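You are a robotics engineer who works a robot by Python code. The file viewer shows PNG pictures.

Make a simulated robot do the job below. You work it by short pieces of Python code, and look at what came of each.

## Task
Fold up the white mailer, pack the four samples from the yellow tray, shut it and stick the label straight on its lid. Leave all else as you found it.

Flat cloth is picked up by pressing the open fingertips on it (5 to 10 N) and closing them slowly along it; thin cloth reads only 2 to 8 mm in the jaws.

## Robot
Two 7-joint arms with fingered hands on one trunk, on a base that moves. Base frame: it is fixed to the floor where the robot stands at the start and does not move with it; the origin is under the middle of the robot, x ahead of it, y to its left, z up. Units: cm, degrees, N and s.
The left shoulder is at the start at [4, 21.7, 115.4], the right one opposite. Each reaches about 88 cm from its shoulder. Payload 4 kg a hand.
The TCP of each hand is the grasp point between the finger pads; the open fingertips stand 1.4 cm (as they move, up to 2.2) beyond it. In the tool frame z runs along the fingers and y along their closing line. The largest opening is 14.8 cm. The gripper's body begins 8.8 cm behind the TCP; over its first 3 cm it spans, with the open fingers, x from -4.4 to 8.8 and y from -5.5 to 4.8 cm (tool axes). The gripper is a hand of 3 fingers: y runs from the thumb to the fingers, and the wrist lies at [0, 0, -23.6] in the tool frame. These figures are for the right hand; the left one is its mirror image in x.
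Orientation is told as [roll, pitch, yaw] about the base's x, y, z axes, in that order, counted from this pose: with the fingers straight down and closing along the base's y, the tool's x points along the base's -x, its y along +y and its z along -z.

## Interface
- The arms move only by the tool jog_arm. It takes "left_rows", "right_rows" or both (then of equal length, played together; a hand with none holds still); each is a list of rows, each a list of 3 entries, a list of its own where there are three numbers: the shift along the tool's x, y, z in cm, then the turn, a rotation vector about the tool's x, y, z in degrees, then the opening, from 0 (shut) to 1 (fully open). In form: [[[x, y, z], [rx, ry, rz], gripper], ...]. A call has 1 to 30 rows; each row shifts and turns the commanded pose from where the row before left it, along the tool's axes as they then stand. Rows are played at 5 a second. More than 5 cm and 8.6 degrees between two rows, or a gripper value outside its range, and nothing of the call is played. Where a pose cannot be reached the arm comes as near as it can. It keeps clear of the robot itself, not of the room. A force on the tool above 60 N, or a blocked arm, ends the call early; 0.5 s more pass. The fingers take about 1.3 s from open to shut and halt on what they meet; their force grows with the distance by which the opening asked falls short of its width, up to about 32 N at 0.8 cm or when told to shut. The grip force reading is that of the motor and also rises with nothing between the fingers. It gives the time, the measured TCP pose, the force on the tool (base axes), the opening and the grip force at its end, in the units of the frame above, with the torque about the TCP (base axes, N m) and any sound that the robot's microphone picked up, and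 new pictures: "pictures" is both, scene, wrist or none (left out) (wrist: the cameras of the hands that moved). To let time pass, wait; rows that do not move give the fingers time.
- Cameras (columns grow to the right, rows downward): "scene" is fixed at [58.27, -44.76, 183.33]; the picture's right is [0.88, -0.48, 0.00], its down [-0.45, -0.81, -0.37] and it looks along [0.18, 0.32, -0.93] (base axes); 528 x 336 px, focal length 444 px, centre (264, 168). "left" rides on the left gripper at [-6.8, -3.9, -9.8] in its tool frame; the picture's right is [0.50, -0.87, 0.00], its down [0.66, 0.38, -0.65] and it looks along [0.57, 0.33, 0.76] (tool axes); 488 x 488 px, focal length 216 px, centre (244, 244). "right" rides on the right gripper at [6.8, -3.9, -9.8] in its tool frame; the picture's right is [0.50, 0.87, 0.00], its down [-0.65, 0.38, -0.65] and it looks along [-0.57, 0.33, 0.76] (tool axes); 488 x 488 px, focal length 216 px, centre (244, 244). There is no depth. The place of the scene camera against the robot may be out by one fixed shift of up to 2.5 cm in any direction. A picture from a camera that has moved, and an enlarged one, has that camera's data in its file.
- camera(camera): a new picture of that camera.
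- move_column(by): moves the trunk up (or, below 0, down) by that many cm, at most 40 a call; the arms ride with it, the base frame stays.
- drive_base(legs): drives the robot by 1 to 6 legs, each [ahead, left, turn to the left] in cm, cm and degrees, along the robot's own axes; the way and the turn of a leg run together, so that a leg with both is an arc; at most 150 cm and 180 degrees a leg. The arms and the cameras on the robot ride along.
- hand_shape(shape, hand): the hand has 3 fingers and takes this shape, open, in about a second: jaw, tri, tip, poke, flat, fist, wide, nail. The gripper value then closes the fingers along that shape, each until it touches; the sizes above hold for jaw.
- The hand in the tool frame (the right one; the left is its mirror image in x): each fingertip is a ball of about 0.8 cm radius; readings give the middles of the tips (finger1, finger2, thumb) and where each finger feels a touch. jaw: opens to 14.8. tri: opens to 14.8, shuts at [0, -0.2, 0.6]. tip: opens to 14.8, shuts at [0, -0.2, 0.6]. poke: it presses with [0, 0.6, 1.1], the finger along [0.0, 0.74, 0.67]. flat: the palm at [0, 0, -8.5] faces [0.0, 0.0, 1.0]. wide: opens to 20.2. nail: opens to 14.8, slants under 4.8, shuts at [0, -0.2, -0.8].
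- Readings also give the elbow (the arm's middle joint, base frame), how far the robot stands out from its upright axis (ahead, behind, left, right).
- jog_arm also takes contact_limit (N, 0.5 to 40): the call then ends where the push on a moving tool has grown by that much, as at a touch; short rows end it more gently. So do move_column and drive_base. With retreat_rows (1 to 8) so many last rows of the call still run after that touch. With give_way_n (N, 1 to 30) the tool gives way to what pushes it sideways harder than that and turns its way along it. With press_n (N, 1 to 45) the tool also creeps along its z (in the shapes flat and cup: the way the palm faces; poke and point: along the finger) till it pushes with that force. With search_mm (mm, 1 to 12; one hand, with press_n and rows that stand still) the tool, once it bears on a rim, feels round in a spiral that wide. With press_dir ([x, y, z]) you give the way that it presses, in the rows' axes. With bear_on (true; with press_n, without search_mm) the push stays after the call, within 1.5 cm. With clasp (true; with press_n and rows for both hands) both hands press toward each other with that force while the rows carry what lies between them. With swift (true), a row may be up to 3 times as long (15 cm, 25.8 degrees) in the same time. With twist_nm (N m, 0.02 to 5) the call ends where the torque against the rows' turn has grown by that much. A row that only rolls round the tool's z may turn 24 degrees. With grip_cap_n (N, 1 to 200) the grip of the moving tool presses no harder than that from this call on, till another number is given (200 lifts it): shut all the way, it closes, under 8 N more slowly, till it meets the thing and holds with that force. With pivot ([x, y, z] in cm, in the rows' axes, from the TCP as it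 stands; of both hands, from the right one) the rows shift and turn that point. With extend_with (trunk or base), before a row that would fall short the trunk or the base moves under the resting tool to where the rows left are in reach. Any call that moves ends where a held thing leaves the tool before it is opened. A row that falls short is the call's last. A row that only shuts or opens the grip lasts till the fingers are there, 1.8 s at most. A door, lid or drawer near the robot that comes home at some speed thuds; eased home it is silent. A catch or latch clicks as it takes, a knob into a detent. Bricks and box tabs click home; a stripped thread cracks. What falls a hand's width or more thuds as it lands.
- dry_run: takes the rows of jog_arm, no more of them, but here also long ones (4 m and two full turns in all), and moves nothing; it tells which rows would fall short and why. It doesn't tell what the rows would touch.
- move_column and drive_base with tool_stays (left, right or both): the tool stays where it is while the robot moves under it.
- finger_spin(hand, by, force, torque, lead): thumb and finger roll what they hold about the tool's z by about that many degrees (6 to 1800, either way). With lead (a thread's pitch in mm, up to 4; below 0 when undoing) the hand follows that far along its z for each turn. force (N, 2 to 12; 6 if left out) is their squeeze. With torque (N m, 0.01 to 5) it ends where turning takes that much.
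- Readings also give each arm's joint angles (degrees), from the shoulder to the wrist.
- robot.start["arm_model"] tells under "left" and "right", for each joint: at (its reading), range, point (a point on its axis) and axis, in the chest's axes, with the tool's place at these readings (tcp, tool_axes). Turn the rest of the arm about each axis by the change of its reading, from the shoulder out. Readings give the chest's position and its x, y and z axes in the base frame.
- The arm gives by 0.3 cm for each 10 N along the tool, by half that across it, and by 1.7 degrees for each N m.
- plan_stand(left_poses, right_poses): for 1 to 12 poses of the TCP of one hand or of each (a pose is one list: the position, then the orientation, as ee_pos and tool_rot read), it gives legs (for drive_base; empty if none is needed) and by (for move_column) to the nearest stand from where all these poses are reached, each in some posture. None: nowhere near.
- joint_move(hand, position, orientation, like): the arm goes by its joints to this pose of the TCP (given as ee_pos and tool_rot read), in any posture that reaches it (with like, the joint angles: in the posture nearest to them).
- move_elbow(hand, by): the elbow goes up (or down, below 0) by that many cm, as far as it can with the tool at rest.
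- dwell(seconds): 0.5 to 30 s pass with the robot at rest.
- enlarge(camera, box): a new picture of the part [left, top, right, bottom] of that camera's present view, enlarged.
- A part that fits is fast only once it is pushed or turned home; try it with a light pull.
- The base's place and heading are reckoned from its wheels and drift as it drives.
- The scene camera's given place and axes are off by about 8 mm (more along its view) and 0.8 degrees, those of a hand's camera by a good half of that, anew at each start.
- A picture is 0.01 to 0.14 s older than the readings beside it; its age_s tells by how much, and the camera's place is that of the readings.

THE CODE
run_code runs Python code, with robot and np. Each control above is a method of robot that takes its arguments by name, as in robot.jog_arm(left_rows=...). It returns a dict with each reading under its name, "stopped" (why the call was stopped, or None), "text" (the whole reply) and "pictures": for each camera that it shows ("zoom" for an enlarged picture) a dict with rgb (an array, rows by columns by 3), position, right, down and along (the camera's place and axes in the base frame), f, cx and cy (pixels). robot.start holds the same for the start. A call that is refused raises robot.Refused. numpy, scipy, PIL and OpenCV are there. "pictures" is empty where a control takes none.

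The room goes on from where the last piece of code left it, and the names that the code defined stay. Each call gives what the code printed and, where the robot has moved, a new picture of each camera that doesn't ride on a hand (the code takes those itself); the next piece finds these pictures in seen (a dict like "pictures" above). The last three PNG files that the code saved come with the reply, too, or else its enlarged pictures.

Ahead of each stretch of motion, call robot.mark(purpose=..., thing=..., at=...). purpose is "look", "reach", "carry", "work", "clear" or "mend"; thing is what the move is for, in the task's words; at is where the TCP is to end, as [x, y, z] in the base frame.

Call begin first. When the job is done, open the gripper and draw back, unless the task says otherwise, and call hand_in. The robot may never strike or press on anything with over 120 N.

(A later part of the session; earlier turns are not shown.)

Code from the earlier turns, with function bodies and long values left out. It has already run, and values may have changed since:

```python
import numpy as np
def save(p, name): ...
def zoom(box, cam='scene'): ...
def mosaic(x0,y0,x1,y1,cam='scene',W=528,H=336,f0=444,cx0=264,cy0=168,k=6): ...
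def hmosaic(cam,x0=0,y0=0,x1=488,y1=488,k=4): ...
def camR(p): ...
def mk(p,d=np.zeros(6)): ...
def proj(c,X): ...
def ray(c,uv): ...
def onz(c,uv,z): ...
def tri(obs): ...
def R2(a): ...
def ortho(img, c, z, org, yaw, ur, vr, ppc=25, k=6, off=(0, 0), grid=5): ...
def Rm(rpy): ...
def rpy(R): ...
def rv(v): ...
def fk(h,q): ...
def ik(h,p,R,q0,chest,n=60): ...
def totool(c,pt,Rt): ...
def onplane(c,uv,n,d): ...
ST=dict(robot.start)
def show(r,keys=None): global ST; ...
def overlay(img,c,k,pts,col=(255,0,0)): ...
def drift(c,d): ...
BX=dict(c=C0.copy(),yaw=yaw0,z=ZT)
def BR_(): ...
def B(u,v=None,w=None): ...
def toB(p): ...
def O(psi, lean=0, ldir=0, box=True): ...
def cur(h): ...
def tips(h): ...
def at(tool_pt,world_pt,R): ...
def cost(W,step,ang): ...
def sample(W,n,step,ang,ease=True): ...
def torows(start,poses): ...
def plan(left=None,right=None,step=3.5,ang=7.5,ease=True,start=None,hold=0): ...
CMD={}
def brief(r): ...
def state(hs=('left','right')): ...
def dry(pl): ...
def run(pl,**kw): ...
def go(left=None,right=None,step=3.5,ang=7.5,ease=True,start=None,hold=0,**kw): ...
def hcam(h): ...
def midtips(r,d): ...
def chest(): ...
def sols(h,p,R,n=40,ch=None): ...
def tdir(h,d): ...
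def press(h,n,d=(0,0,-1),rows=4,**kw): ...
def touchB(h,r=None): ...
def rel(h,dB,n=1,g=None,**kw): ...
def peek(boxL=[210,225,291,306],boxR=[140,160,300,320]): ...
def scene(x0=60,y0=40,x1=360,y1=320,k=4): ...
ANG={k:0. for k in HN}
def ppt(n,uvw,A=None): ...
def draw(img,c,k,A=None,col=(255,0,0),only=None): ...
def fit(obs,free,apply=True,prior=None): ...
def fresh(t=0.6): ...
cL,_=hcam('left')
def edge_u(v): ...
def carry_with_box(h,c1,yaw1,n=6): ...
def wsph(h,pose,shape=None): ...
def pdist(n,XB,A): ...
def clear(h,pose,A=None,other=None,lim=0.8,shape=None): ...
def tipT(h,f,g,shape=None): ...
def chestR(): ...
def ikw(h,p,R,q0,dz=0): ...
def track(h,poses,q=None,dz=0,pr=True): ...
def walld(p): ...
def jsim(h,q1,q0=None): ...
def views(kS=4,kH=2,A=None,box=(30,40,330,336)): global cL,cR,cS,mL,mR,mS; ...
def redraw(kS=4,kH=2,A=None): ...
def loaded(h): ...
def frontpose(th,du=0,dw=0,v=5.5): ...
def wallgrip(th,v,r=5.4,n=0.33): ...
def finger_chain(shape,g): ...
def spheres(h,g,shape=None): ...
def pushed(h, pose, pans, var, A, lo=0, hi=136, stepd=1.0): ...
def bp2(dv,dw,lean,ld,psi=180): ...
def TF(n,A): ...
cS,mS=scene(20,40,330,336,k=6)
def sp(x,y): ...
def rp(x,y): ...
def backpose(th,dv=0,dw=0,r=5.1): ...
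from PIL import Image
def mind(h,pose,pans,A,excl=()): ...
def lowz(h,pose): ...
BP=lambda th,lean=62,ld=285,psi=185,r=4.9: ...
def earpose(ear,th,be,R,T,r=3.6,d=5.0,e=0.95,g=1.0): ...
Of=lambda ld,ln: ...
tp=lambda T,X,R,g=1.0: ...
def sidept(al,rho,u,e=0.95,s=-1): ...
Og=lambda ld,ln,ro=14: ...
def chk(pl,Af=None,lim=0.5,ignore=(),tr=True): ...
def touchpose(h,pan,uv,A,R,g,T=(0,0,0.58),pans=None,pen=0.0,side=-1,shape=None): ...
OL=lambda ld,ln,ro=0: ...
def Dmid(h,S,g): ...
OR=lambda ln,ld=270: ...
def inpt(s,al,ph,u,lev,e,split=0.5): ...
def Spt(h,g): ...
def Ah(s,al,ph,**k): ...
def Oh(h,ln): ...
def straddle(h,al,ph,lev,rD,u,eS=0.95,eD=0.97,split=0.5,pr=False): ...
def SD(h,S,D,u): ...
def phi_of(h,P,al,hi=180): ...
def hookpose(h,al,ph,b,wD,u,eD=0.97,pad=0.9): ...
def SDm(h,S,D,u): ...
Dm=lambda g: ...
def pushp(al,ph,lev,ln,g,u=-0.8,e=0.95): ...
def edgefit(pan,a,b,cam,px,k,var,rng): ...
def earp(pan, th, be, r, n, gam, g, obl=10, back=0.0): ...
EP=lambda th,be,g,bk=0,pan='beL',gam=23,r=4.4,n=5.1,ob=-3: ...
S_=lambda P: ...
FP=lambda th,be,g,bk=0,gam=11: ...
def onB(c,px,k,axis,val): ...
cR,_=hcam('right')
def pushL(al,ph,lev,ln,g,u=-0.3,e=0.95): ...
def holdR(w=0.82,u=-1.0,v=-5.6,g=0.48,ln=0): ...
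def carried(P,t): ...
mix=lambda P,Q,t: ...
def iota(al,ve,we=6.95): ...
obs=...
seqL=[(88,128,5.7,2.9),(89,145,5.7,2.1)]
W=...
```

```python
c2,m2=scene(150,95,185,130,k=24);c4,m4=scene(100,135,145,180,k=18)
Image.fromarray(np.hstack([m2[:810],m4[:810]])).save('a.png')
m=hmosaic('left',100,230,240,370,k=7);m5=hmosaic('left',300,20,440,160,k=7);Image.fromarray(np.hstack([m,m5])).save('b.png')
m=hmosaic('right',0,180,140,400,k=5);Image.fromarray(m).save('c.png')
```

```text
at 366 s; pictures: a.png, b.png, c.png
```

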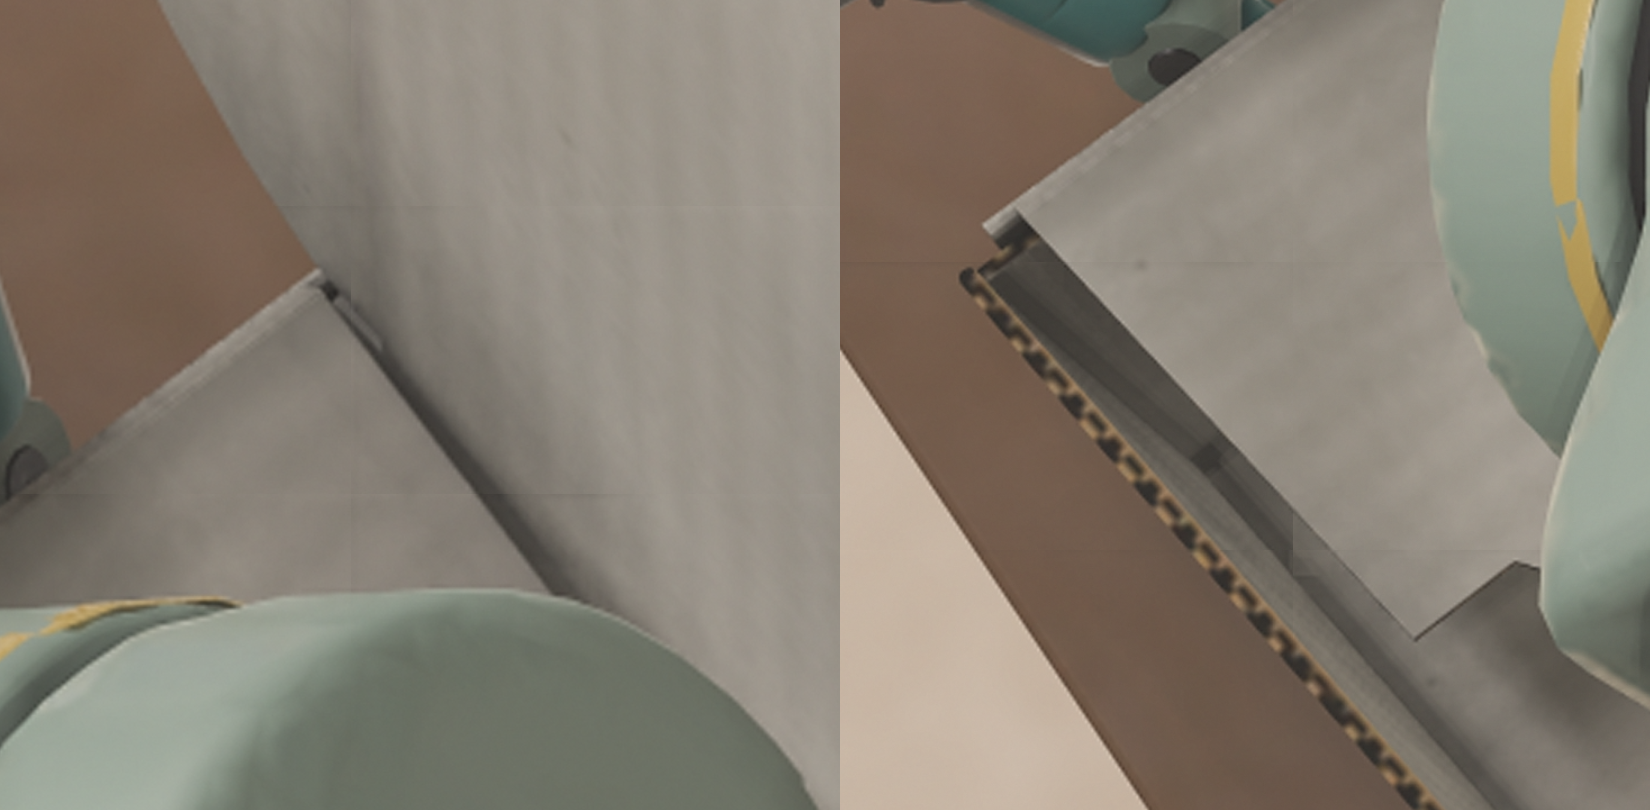

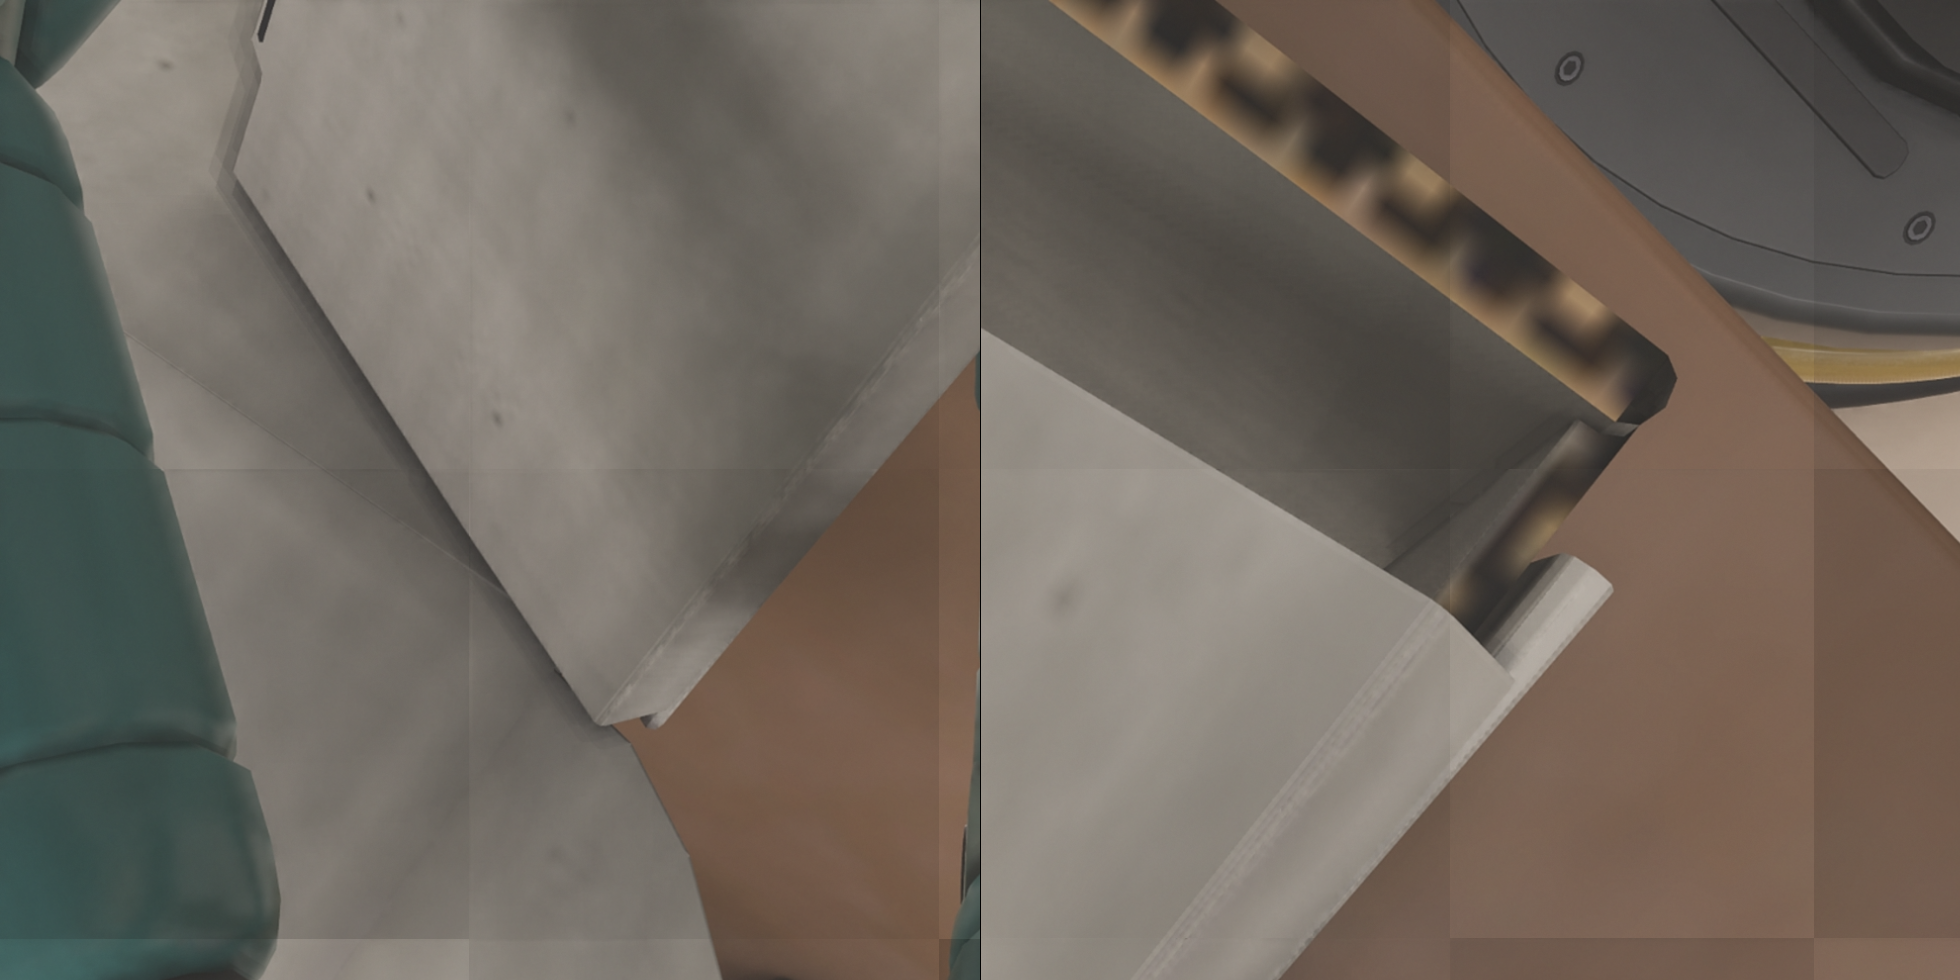

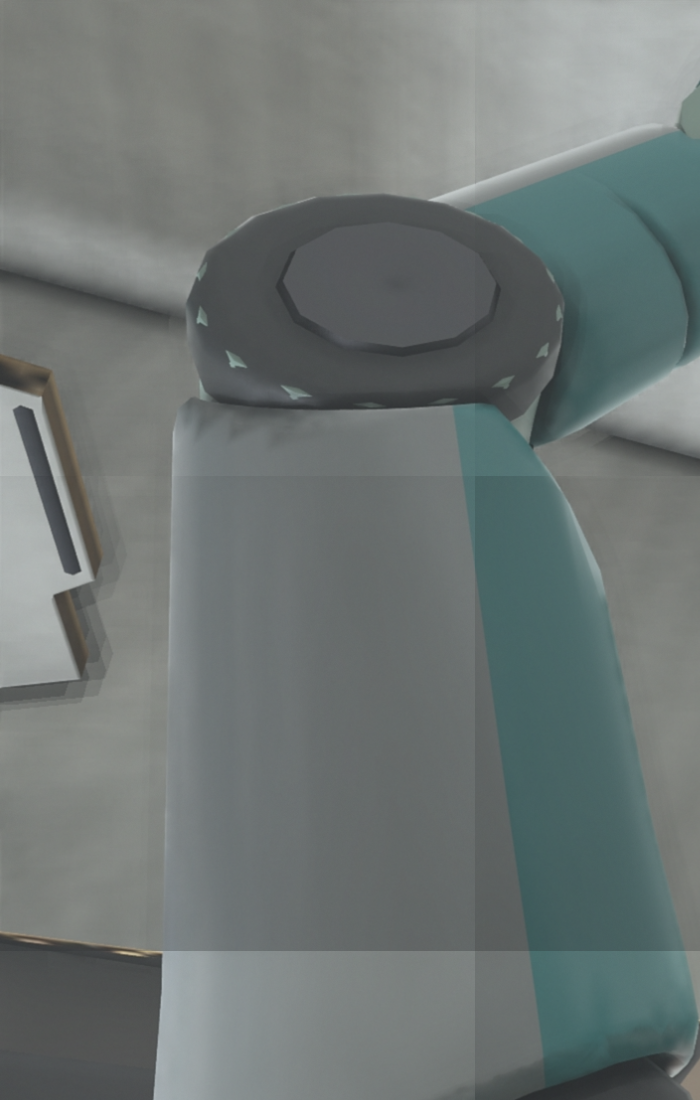

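```python
W=[straddle('left',89,103,6.0,3.2,-0.1,eS=0.95,eD=0.9,pr=True),straddle('left',89,86,5.9,3.4,-0.1,eS=0.95,eD=0.9,pr=True)]
pR=cur('right');PR2=(pR[0]+BR_()@[-0.1,0,-1.0],pR[1],pR[2])
robot.mark(purpose='mend',thing='left inner wall of the mailer (free the back ear under it)',at=W[-1][0].round(1).tolist())
r=go(left=W,right=[PR2,PR2],step=0.7,ang=4,hold=2)
state();ANG.update(Ah(1,89,88));views(box=(60,20,360,316))
c2,m2=scene(150,95,185,130,k=24);Image.fromarray(m2).save('a.png')
```

```text
S [-0.1  5.9  7.2] D [-0.1 12.7  3.1] lean 32 g 0.60 S [-0.1  6.2  8.9] D [-0.1 12.7  3.3] lean 41 g 0.66 rows 9 | every row is in reach
t 368.1 stopped None ['left_mean force: [-0.68, 3.47, 0.09]', 'left_touch: [[-2.69, 1.48, 0.85], [3.81, 2.3, 1.42], [-0.5, -4.45, 1.27]]', 'right_mean force: [0.61, -3.48, 20.96]', 'right_touch: [-, [-4.01, 2.0, 1.53], [-0.2, -4.65, 1.38]]', "left joints allow a turn about the tool's z of: [220.0, -180.0]", "right joints allow a turn about the tool's z of: [250.0, -130.0]"]
   left err [ 0.04  0.47 -0.15] 1.1
   right err [0.11 0.01 0.95] 0.6
left tcpB [-0.06 11.36  5.44] rot [22.8, -33.9, -113.4] F [-0.1  5.9  0. ] gap 6.83 gf 4.5 
   tipsB [[-0.03, 8.24, 7.46], [3.55, 12.92, 3.5], [-3.75, 12.71, 3.7]] tool [[-3.19, 1.86, 0.47], [3.91, 1.91, 0.49], [0.03, -4.27, 0.46]] 
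   q [58.8, 35.8, -73.3, 95.4, 104.0, -64.5, 42.8] elbow [30.0, 43.48, 111.67]
right tcpB [-0.18 -4.75  1.41] rot [0.6, 0.4, -171.0] F [-1.  -3.2 20.4] gap 7.17 gf 0.0 
   tipsB [[3.36, -7.24, 0.92], [-4.12, -6.8, 0.78], [0.21, -0.43, 0.74]] tool [[3.72, 2.2, 0.54], [-3.78, 2.34, 0.63], [0.04, -4.35, 0.63]] 
   q [77.0, 25.1, -97.8, 86.3, -128.9, 91.1, -55.0] elbow [45.89, -29.96, 118.56]
at 368 s; pictures: scene, s.png, h.png, a.png
```

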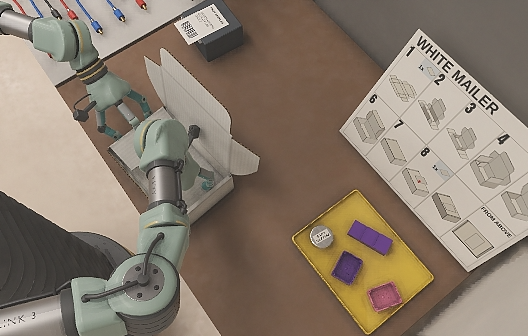

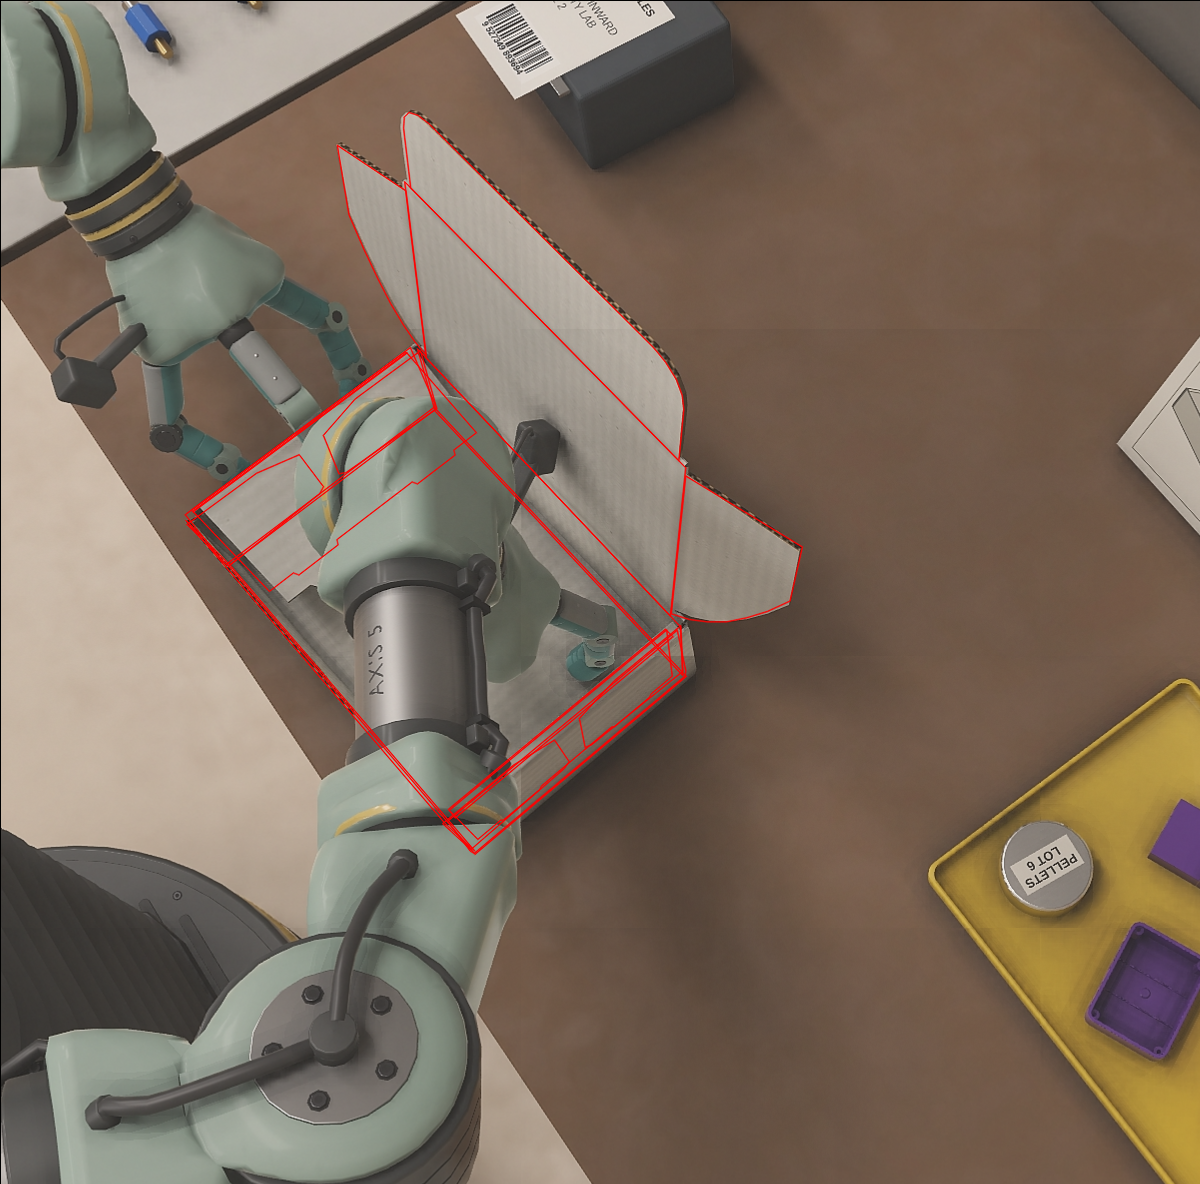

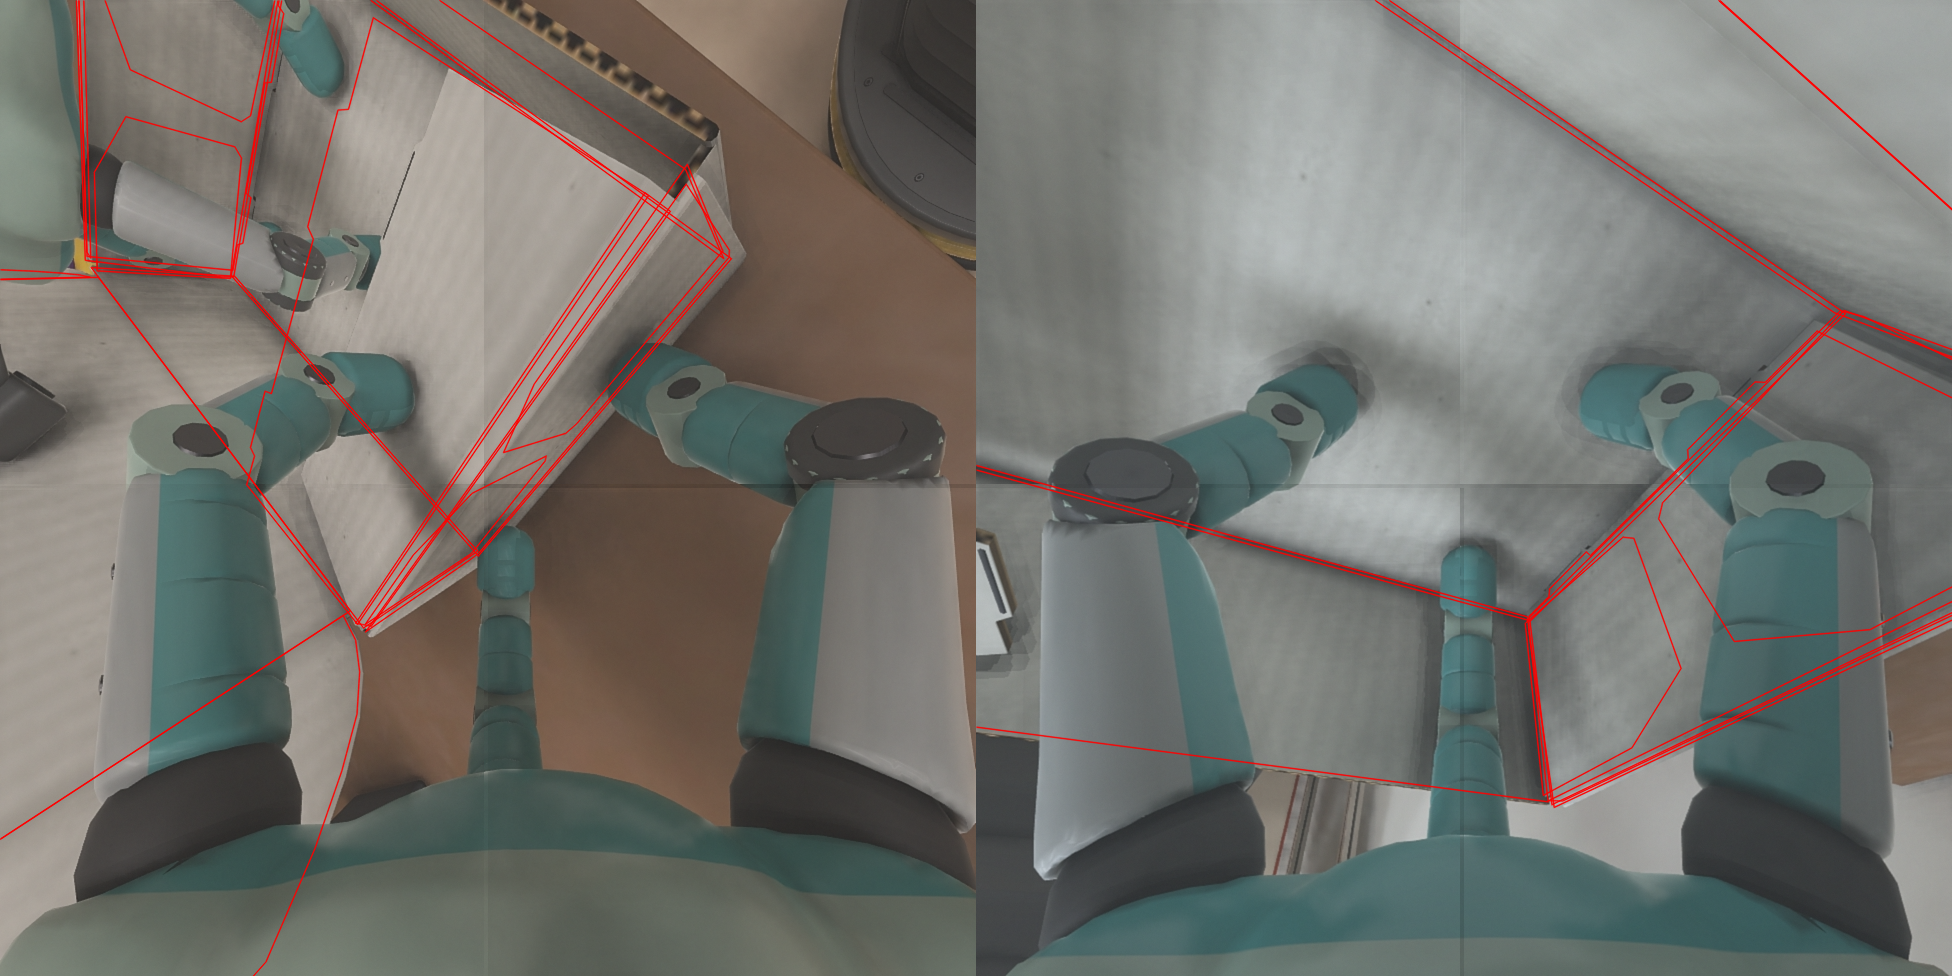

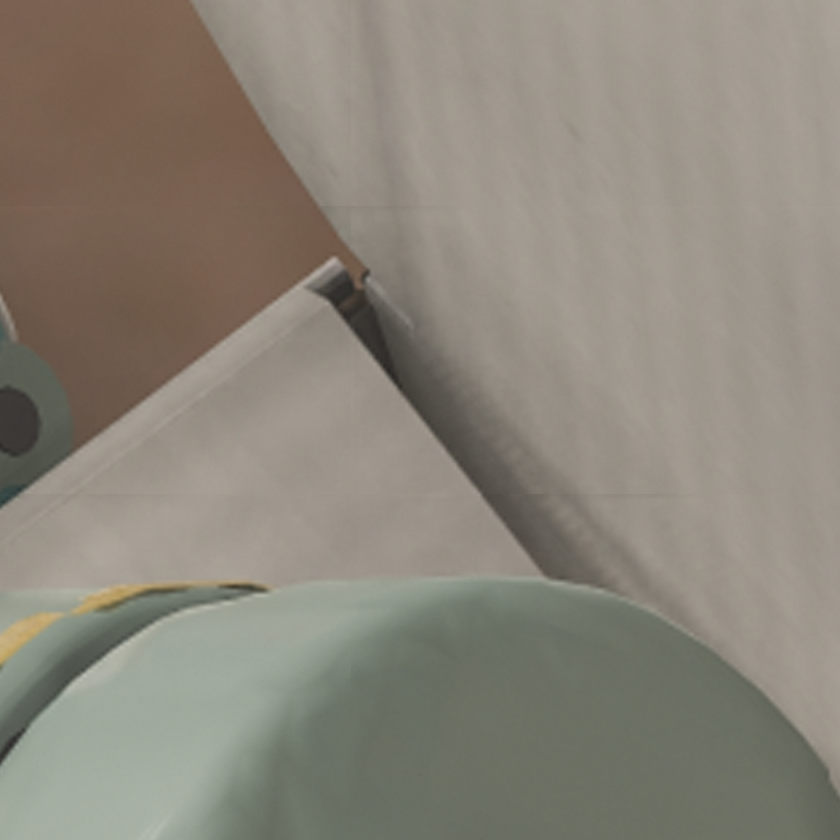

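```python
seqL=[(89,120,4.0,3.3),(89,137,4.6,2.8),(89,150,5.3,2.0)]
W=[straddle('left',al,ph,lev,rD,-0.1,eS=0.85,eD=1.0,pr=True) for al,ph,lev,rD in seqL]+[SDm('left',(8.55,1.9),(12.65,1.25),-0.1)]
p0=cur('left')
robot.mark(purpose='work',thing='left inner wall of the mailer (roll it down)',at=W[-1][0].round(1).tolist())
r=go(left=W,start={'left':(CMD['left'][0],CMD['left'][1],0.5)},step=0.5,ang=3,hold=2,contact_limit=20)
state();ANG.update(Ah(1,89,160,feL=90,beL=90));views(box=(60,20,360,316))
```

```text
S [-0.1  7.9  6.5] D [-0.1 12.8  3.2] lean 34 g 0.42 S [-0.1  7.9  5. ] D [-0.1 12.7  2.7] lean 25 g 0.38 S [-0.1  8.1  3.6] D [-0.1 12.7  1.9] lean 21 g 0.34 rows 15 | every row is in reach
t 371.7 stopped None ['left_mean force: [-0.45, 1.27, 2.1]', 'left_touch: [[-1.49, 0.92, 0.58], [1.42, 1.35, 0.49], [-0.48, -1.96, 0.63]]', 'right_mean force: [0.72, -2.98, 21.66]', 'right_touch: [[3.85, 2.02, 1.49], [-3.82, 2.07, 1.46], [-0.08, -4.81, 1.4]]', "left joints allow a turn about the tool's z of: [240.0, -130.0]"]
   left err [-0.03  0.2  -0.  ] 1.0
left tcpB [-0.13 11.59  2.03] rot [4.0, -7.0, -106.9] F [0.2 0.7 1.5] gap 3.39 gf 0.8 
   tipsB [[-0.19, 9.05, 1.9], [1.8, 12.75, 1.36], [-2.12, 12.68, 1.4]] tool [[-2.19, 1.2, 0.49], [2.05, 1.04, 0.5], [0.02, -2.31, 0.48]] 
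   q [73.1, 21.4, -91.5, 88.7, 102.5, -88.6, 70.1] elbow [37.56, 36.27, 116.73]
right tcpB [-0.28 -4.93  1.45] rot [0.5, 0.2, -171.0] F [-0.1 -3.3 21.2] gap 7.09 gf 0.1 
   tipsB [[3.35, -7.35, 0.88], [-4.19, -6.81, 0.85], [0.05, -0.61, 0.9]] tool [[3.81, 2.12, 0.61], [-3.75, 2.17, 0.61], [-0.01, -4.34, 0.52]] 
   q [77.1, 25.0, -97.9, 86.2, -128.7, 91.2, -55.2] elbow [45.89, -29.96, 118.56]
at 372 s; pictures: scene, s.png, h.png
```

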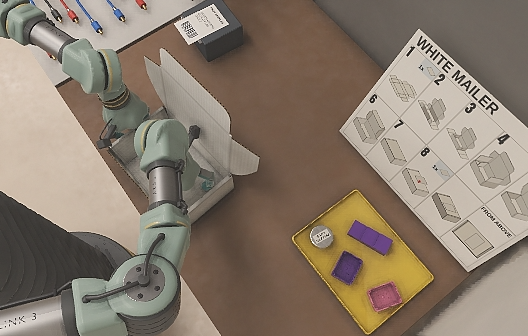

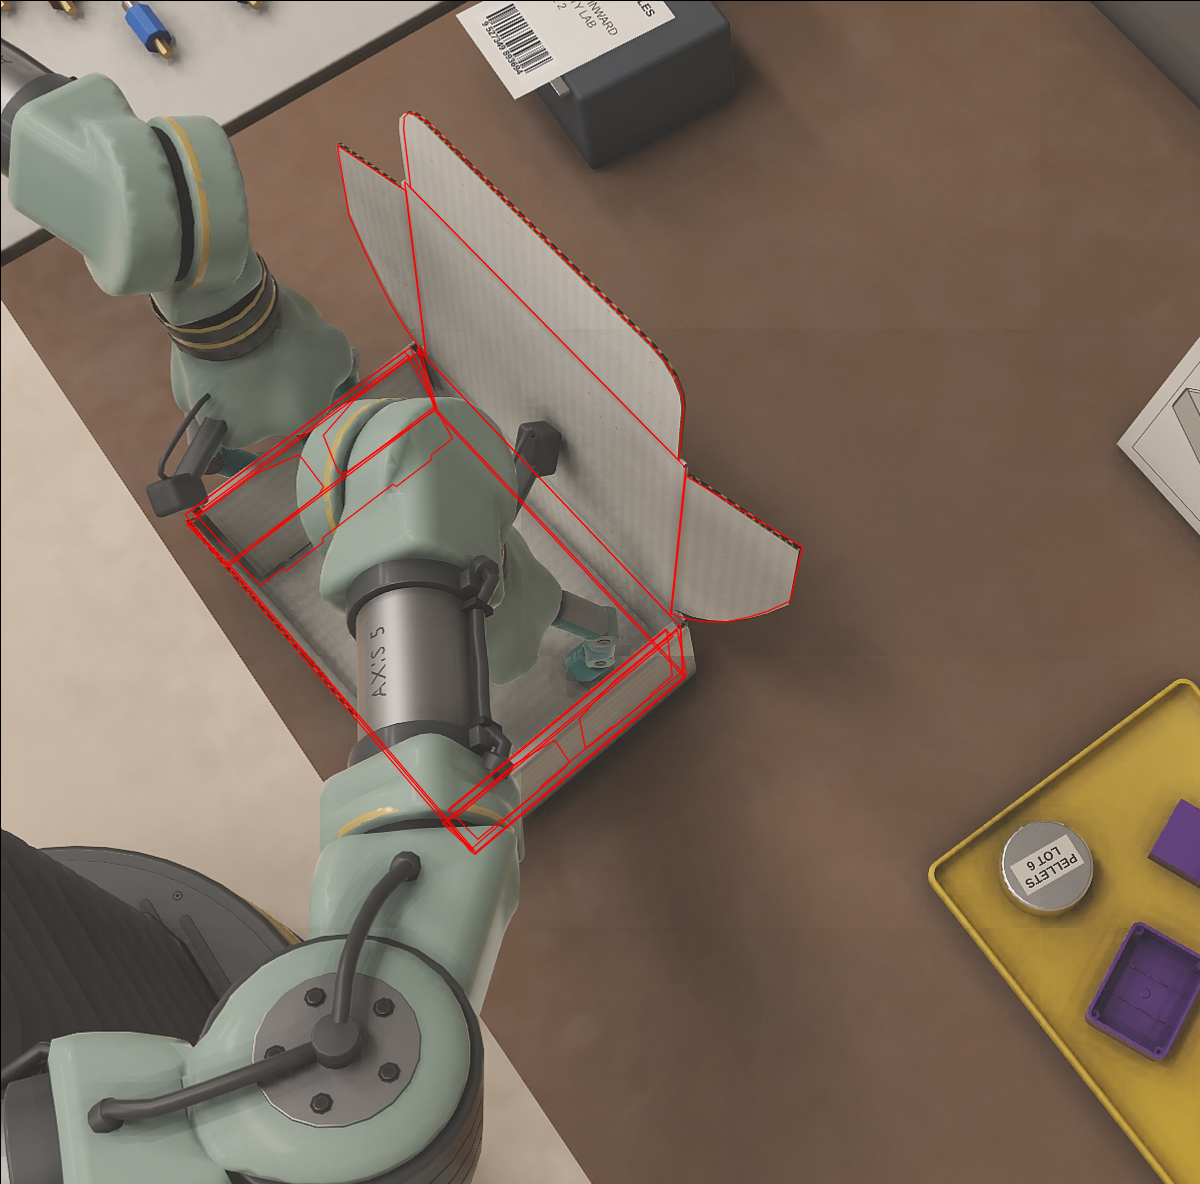

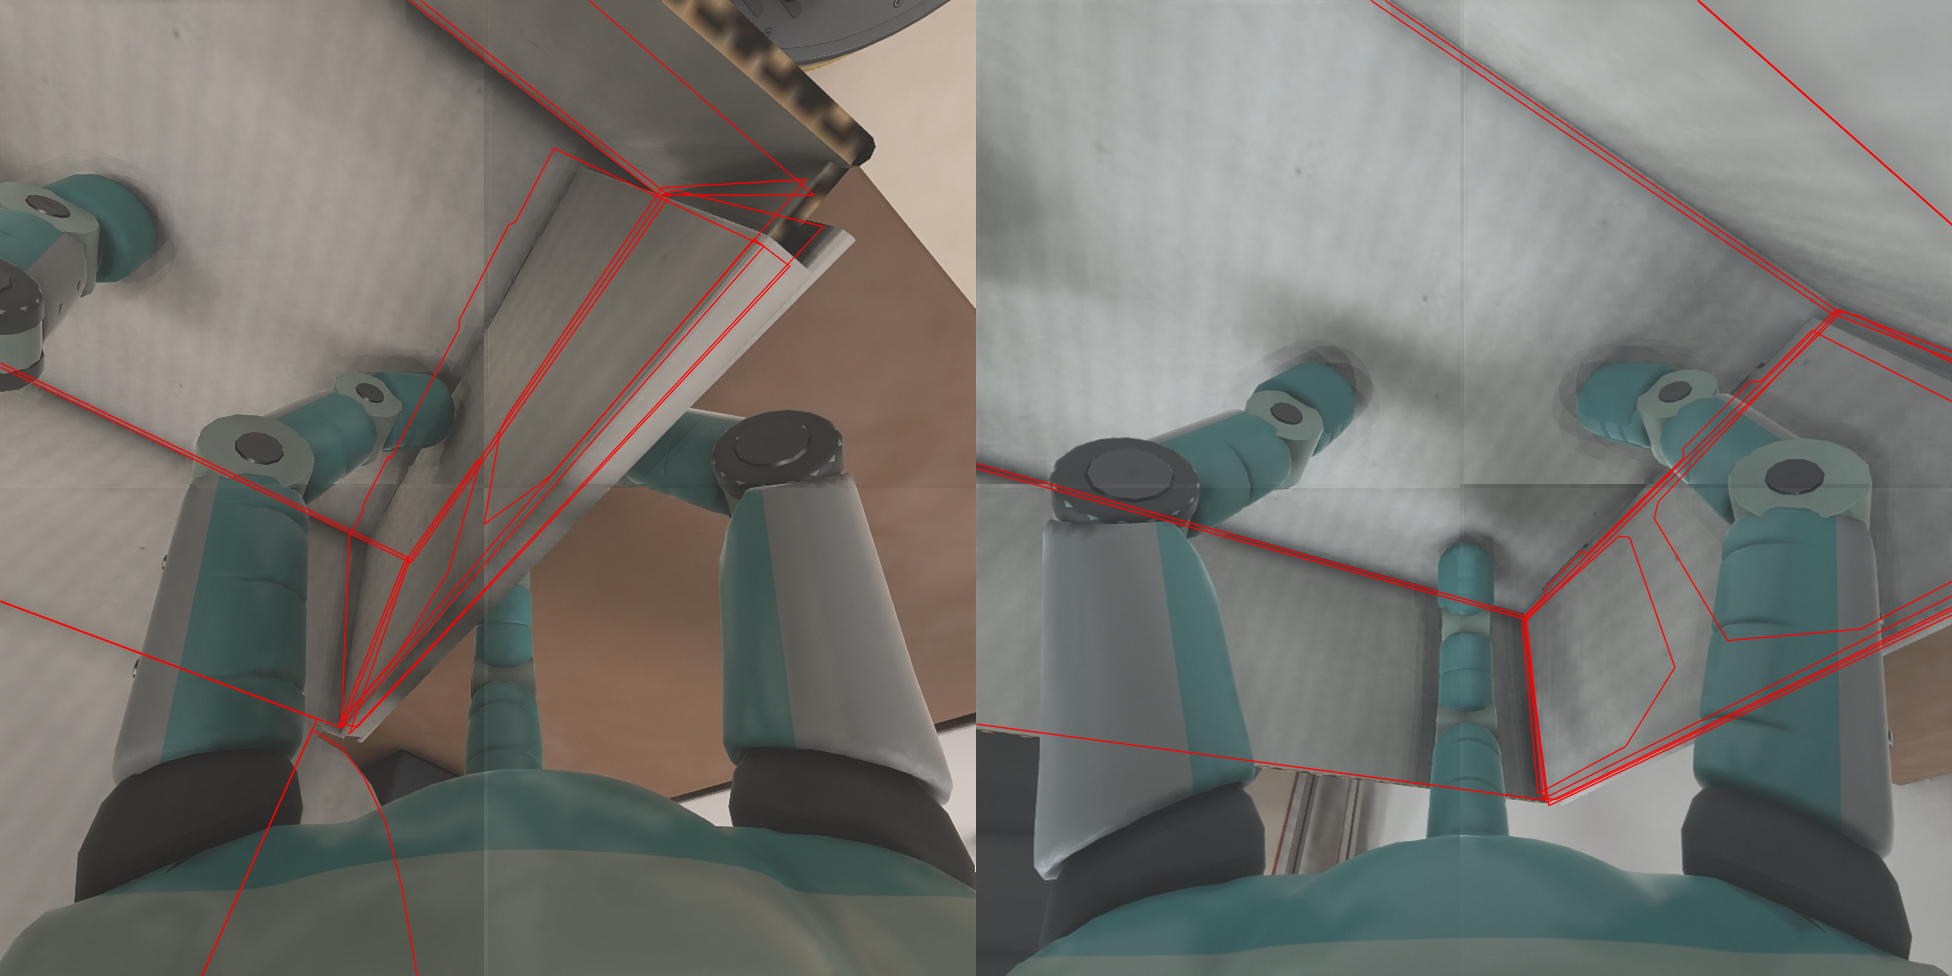

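```python
Pc=(B(-0.1,11.85,1.95),OL(90,10),0.0);Pd=(B(-0.1,11.85,1.0),OL(90,4),0.0)
robot.mark(purpose='work',thing='left inner wall of the mailer (press it home)',at=Pd[0].round(1).tolist())
r=go(left=[Pc],start={'left':CMD['left']},step=0.15,ang=2,hold=3,grip_cap_n=200);assert not r['stopped']
state(('left',))
r=go(left=[Pd],start={'left':CMD['left']},step=0.25,ang=2,hold=1)
state();ANG.update(Ah(1,90,180));m=hmosaic('left',120,20,440,340,k=4);Image.fromarray(m).save('a.png')
```

```text
rows 8 | every row is in reach
t 374.9 stopped None ['left_mean force: [-0.92, -0.39, 0.0]', 'left_touch: [[-0.76, 0.57, 0.26], -, [-0.09, -0.87, 0.15]]', 'right_mean force: [0.63, -2.9, 21.3]', 'right_touch: [-, [-3.73, 2.07, 1.47], [-0.11, -4.7, 1.48]]', "left joints allow a turn about the tool's z of: [240.0, -110.0]"]
   left err [-0.2  -0.01 -0.01] 1.0
left tcpB [-0.3  11.84  1.94] rot [4.5, -7.9, -107.1] F [-1.4 -2.4 -0.6] gap 2.25 gf 31.6 
   tipsB [[-0.24, 10.43, 1.86], [-0.27, 12.55, 2.07], [-1.26, 12.29, 1.67]] tool [[-1.16, 0.75, 0.31], [0.6, -0.31, -0.23], [-0.06, -1.07, 0.2]] 
   q [72.3, 22.8, -90.9, 89.8, 101.7, -87.4, 69.1] elbow [36.95, 36.74, 116.19]
rows 7 | every row is in reach
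t 376.6 stopped None ['left_touch: [[-0.74, 0.47, 0.2], -, [-0.04, -0.72, 0.05]]', 'right_touch: [-, [-3.88, 2.0, 1.55], [-0.15, -4.99, 1.55]]', "left joints allow a turn about the tool's z of: [250.0, -100.0]"]
   left err [-0.07 -0.02  0.76] 0.5
left tcpB [-0.17 11.83  1.76] rot [1.8, -3.1, -106.9] F [-4.8 -3.4 14.5] gap 2.3 gf 32.2 
   tipsB [[-0.0, 10.51, 1.62], [-0.15, 12.51, 2.02], [-1.12, 12.43, 1.64]] tool [[-1.05, 0.81, 0.23], [0.58, -0.31, -0.3], [0.04, -1.12, 0.09]] 
   q [74.4, 19.1, -93.8, 86.8, 103.8, -91.8, 72.3] elbow [38.15, 34.9, 117.14]
right tcpB [-0.42 -4.8   1.34] rot [0.2, 0.2, -171.2] F [ 2.4  1.7 20. ] gap 7.29 gf 0.1 
   tipsB [[3.24, -7.27, 0.74], [-4.27, -6.68, 0.71], [-0.12, -0.21, 0.65]] tool [[3.85, 2.17, 0.63], [-3.68, 2.19, 0.63], [-0.07, -4.6, 0.68]] 
   q [76.9, 24.8, -97.7, 85.8, -128.7, 91.0, -55.0] elbow [45.77, -29.83, 118.57]
at 377 s; pictures: scene, a.png
```

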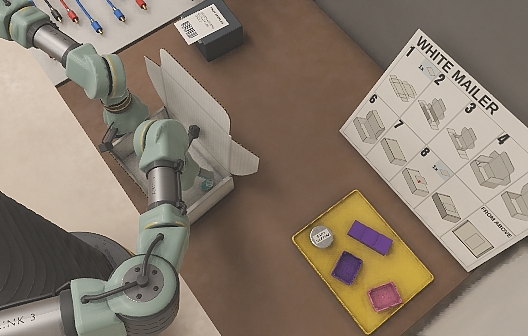

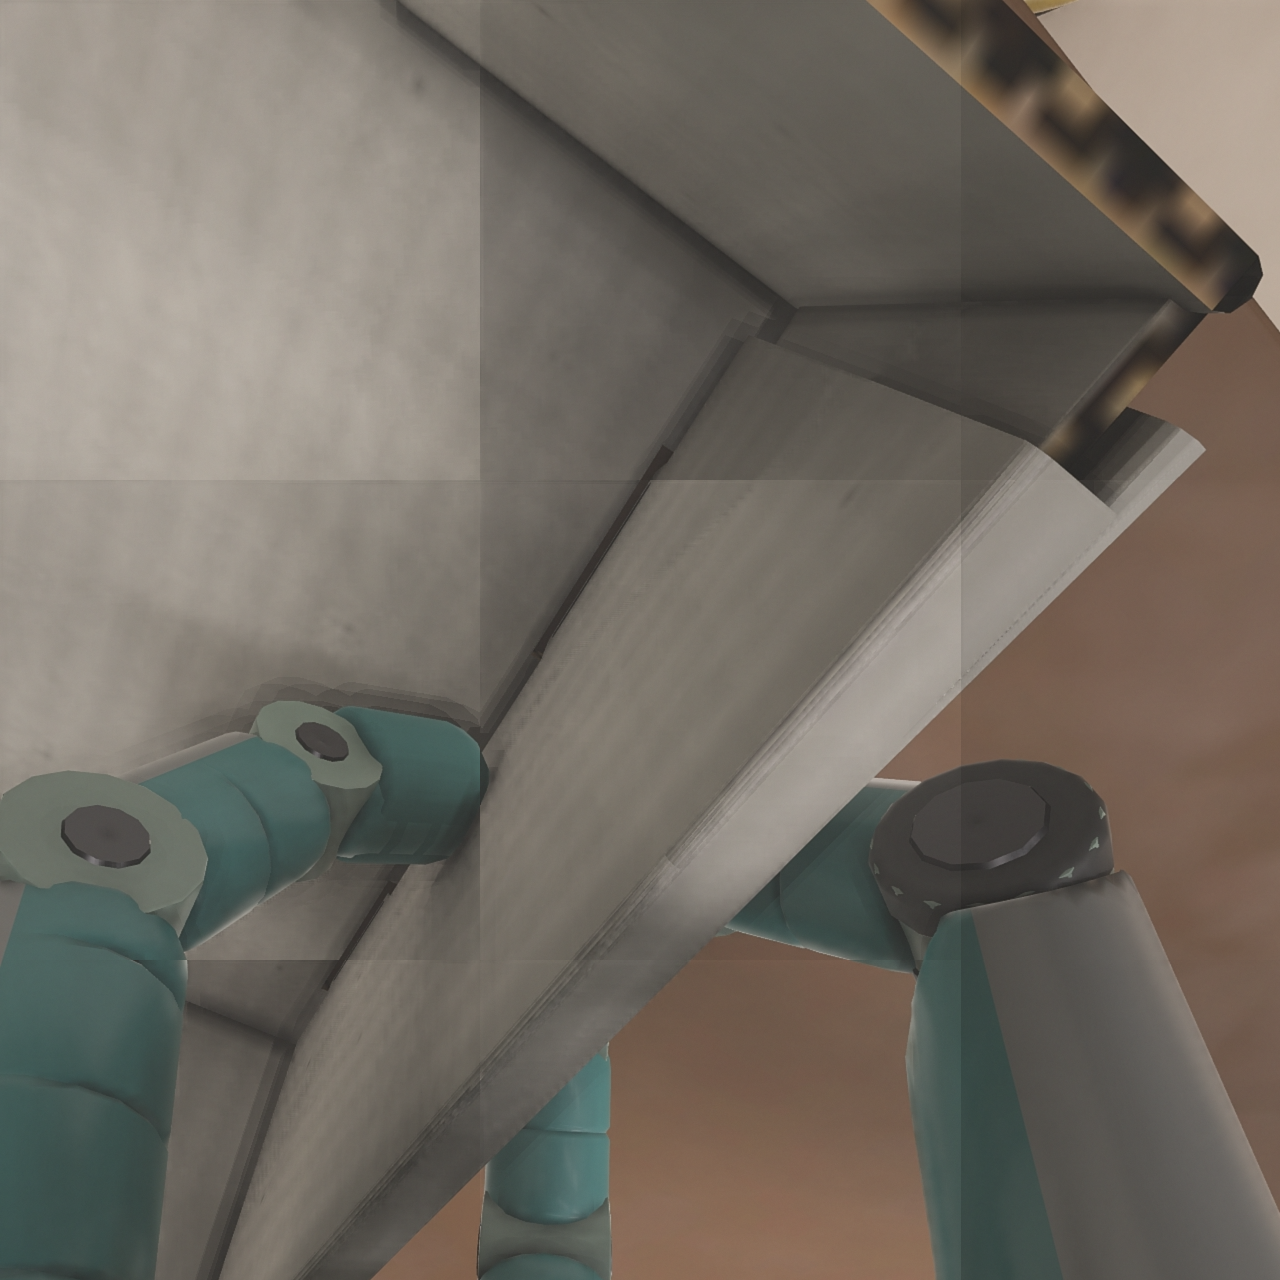

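```python
g=0.36;Rt=OL(90,6);Dt=Dmid('left','f1',g)
P1=(B(-0.15,11.8,1.9),OL(90,3),0.25)
W=[(B(-0.15,11.75,7.3),OL(90,4),0.28),(at(Dt,B(0,12.1,8.7),Rt),Rt,g),(at(Dt,B(0,11.25,8.55),Rt),Rt,g)]
pl=plan(left=W,start={'left':P1},step=2,ang=6);chk(pl,lim=0.2,ignore=('base','table'))
robot.mark(purpose='work',thing='top fold of the left wall (press the tabs home)',at=at(Dt,B(0,11.25,7.9),Rt).round(1).tolist())
r=go(left=[P1],start={'left':(CMD['left'][0],CMD['left'][1],0.12)},step=0.5,hold=1);assert not r['stopped']
state(('left',))
assert ST['left_finger_gap']>3.2
r=go(left=W,step=2,ang=6);assert not r['stopped']
state();views(box=(60,20,360,316))
```

```text
{'left': array([ 82,  18, -92,  89, 113, -95,  76])}
rows 5 | every row is in reach
t 378.3 stopped None ['right_touch: [[4.06, 1.87, 1.48], [-4.06, 1.84, 1.51], [-0.15, -4.64, 1.42]]', "left joints allow a turn about the tool's z of: [250.0, -100.0]"]
   left err [-0.13  0.15 -0.02] 0.8
left tcpB [-0.28 11.95  1.88] rot [0.9, -2.1, -106.8] F [ 0.2  0.3 -0.2] gap 3.65 gf 0.1 
   tipsB [[-0.26, 9.28, 1.44], [1.98, 13.2, 1.24], [-2.49, 13.2, 1.29]] tool [[-2.28, 1.35, 0.55], [2.24, 1.31, 0.58], [-0.01, -2.55, 0.56]] 
   q [75.1, 18.7, -94.7, 86.9, 104.6, -92.9, 73.4] elbow [38.43, 34.53, 117.46]
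rows 6 | every row is in reach
t 380.0 stopped None ['right_touch: [[3.99, 2.17, 1.52], [-3.93, 1.96, 1.42], [-0.24, -4.7, 1.42]]', "left joints allow a turn about the tool's z of: [260.0, -130.0]"]
   left err [ 0.    0.03 -0.08] 0.5
left tcpB [0.   9.65 9.22] rot [2.9, -4.7, -106.5] F [0.4 0.2 0. ] gap 5.19 gf 0.1 
   tipsB [[-0.02, 6.15, 8.93], [2.96, 11.33, 8.44], [-2.92, 11.28, 8.51]] tool [[-3.01, 1.7, 0.63], [2.98, 1.69, 0.63], [0.01, -3.38, 0.55]] 
   q [82.6, 18.4, -92.7, 90.1, 112.4, -95.1, 77.0] elbow [39.55, 34.41, 122.11]
right tcpB [-0.28 -4.84  1.38] rot [0.4, 0.3, -171.1] F [ 1.2 -0.6 20. ] gap 7.18 gf 0.0 
   tipsB [[3.38, -7.33, 0.83], [-4.19, -6.66, 0.89], [0.01, -0.59, 0.75]] tool [[3.84, 2.19, 0.59], [-3.76, 2.12, 0.49], [-0.05, -4.26, 0.6]] 
   q [77.0, 25.0, -97.8, 86.3, -128.9, 91.1, -54.9] elbow [46.01, -30.2, 118.86]
at 380 s; pictures: scene, s.png, h.png
```

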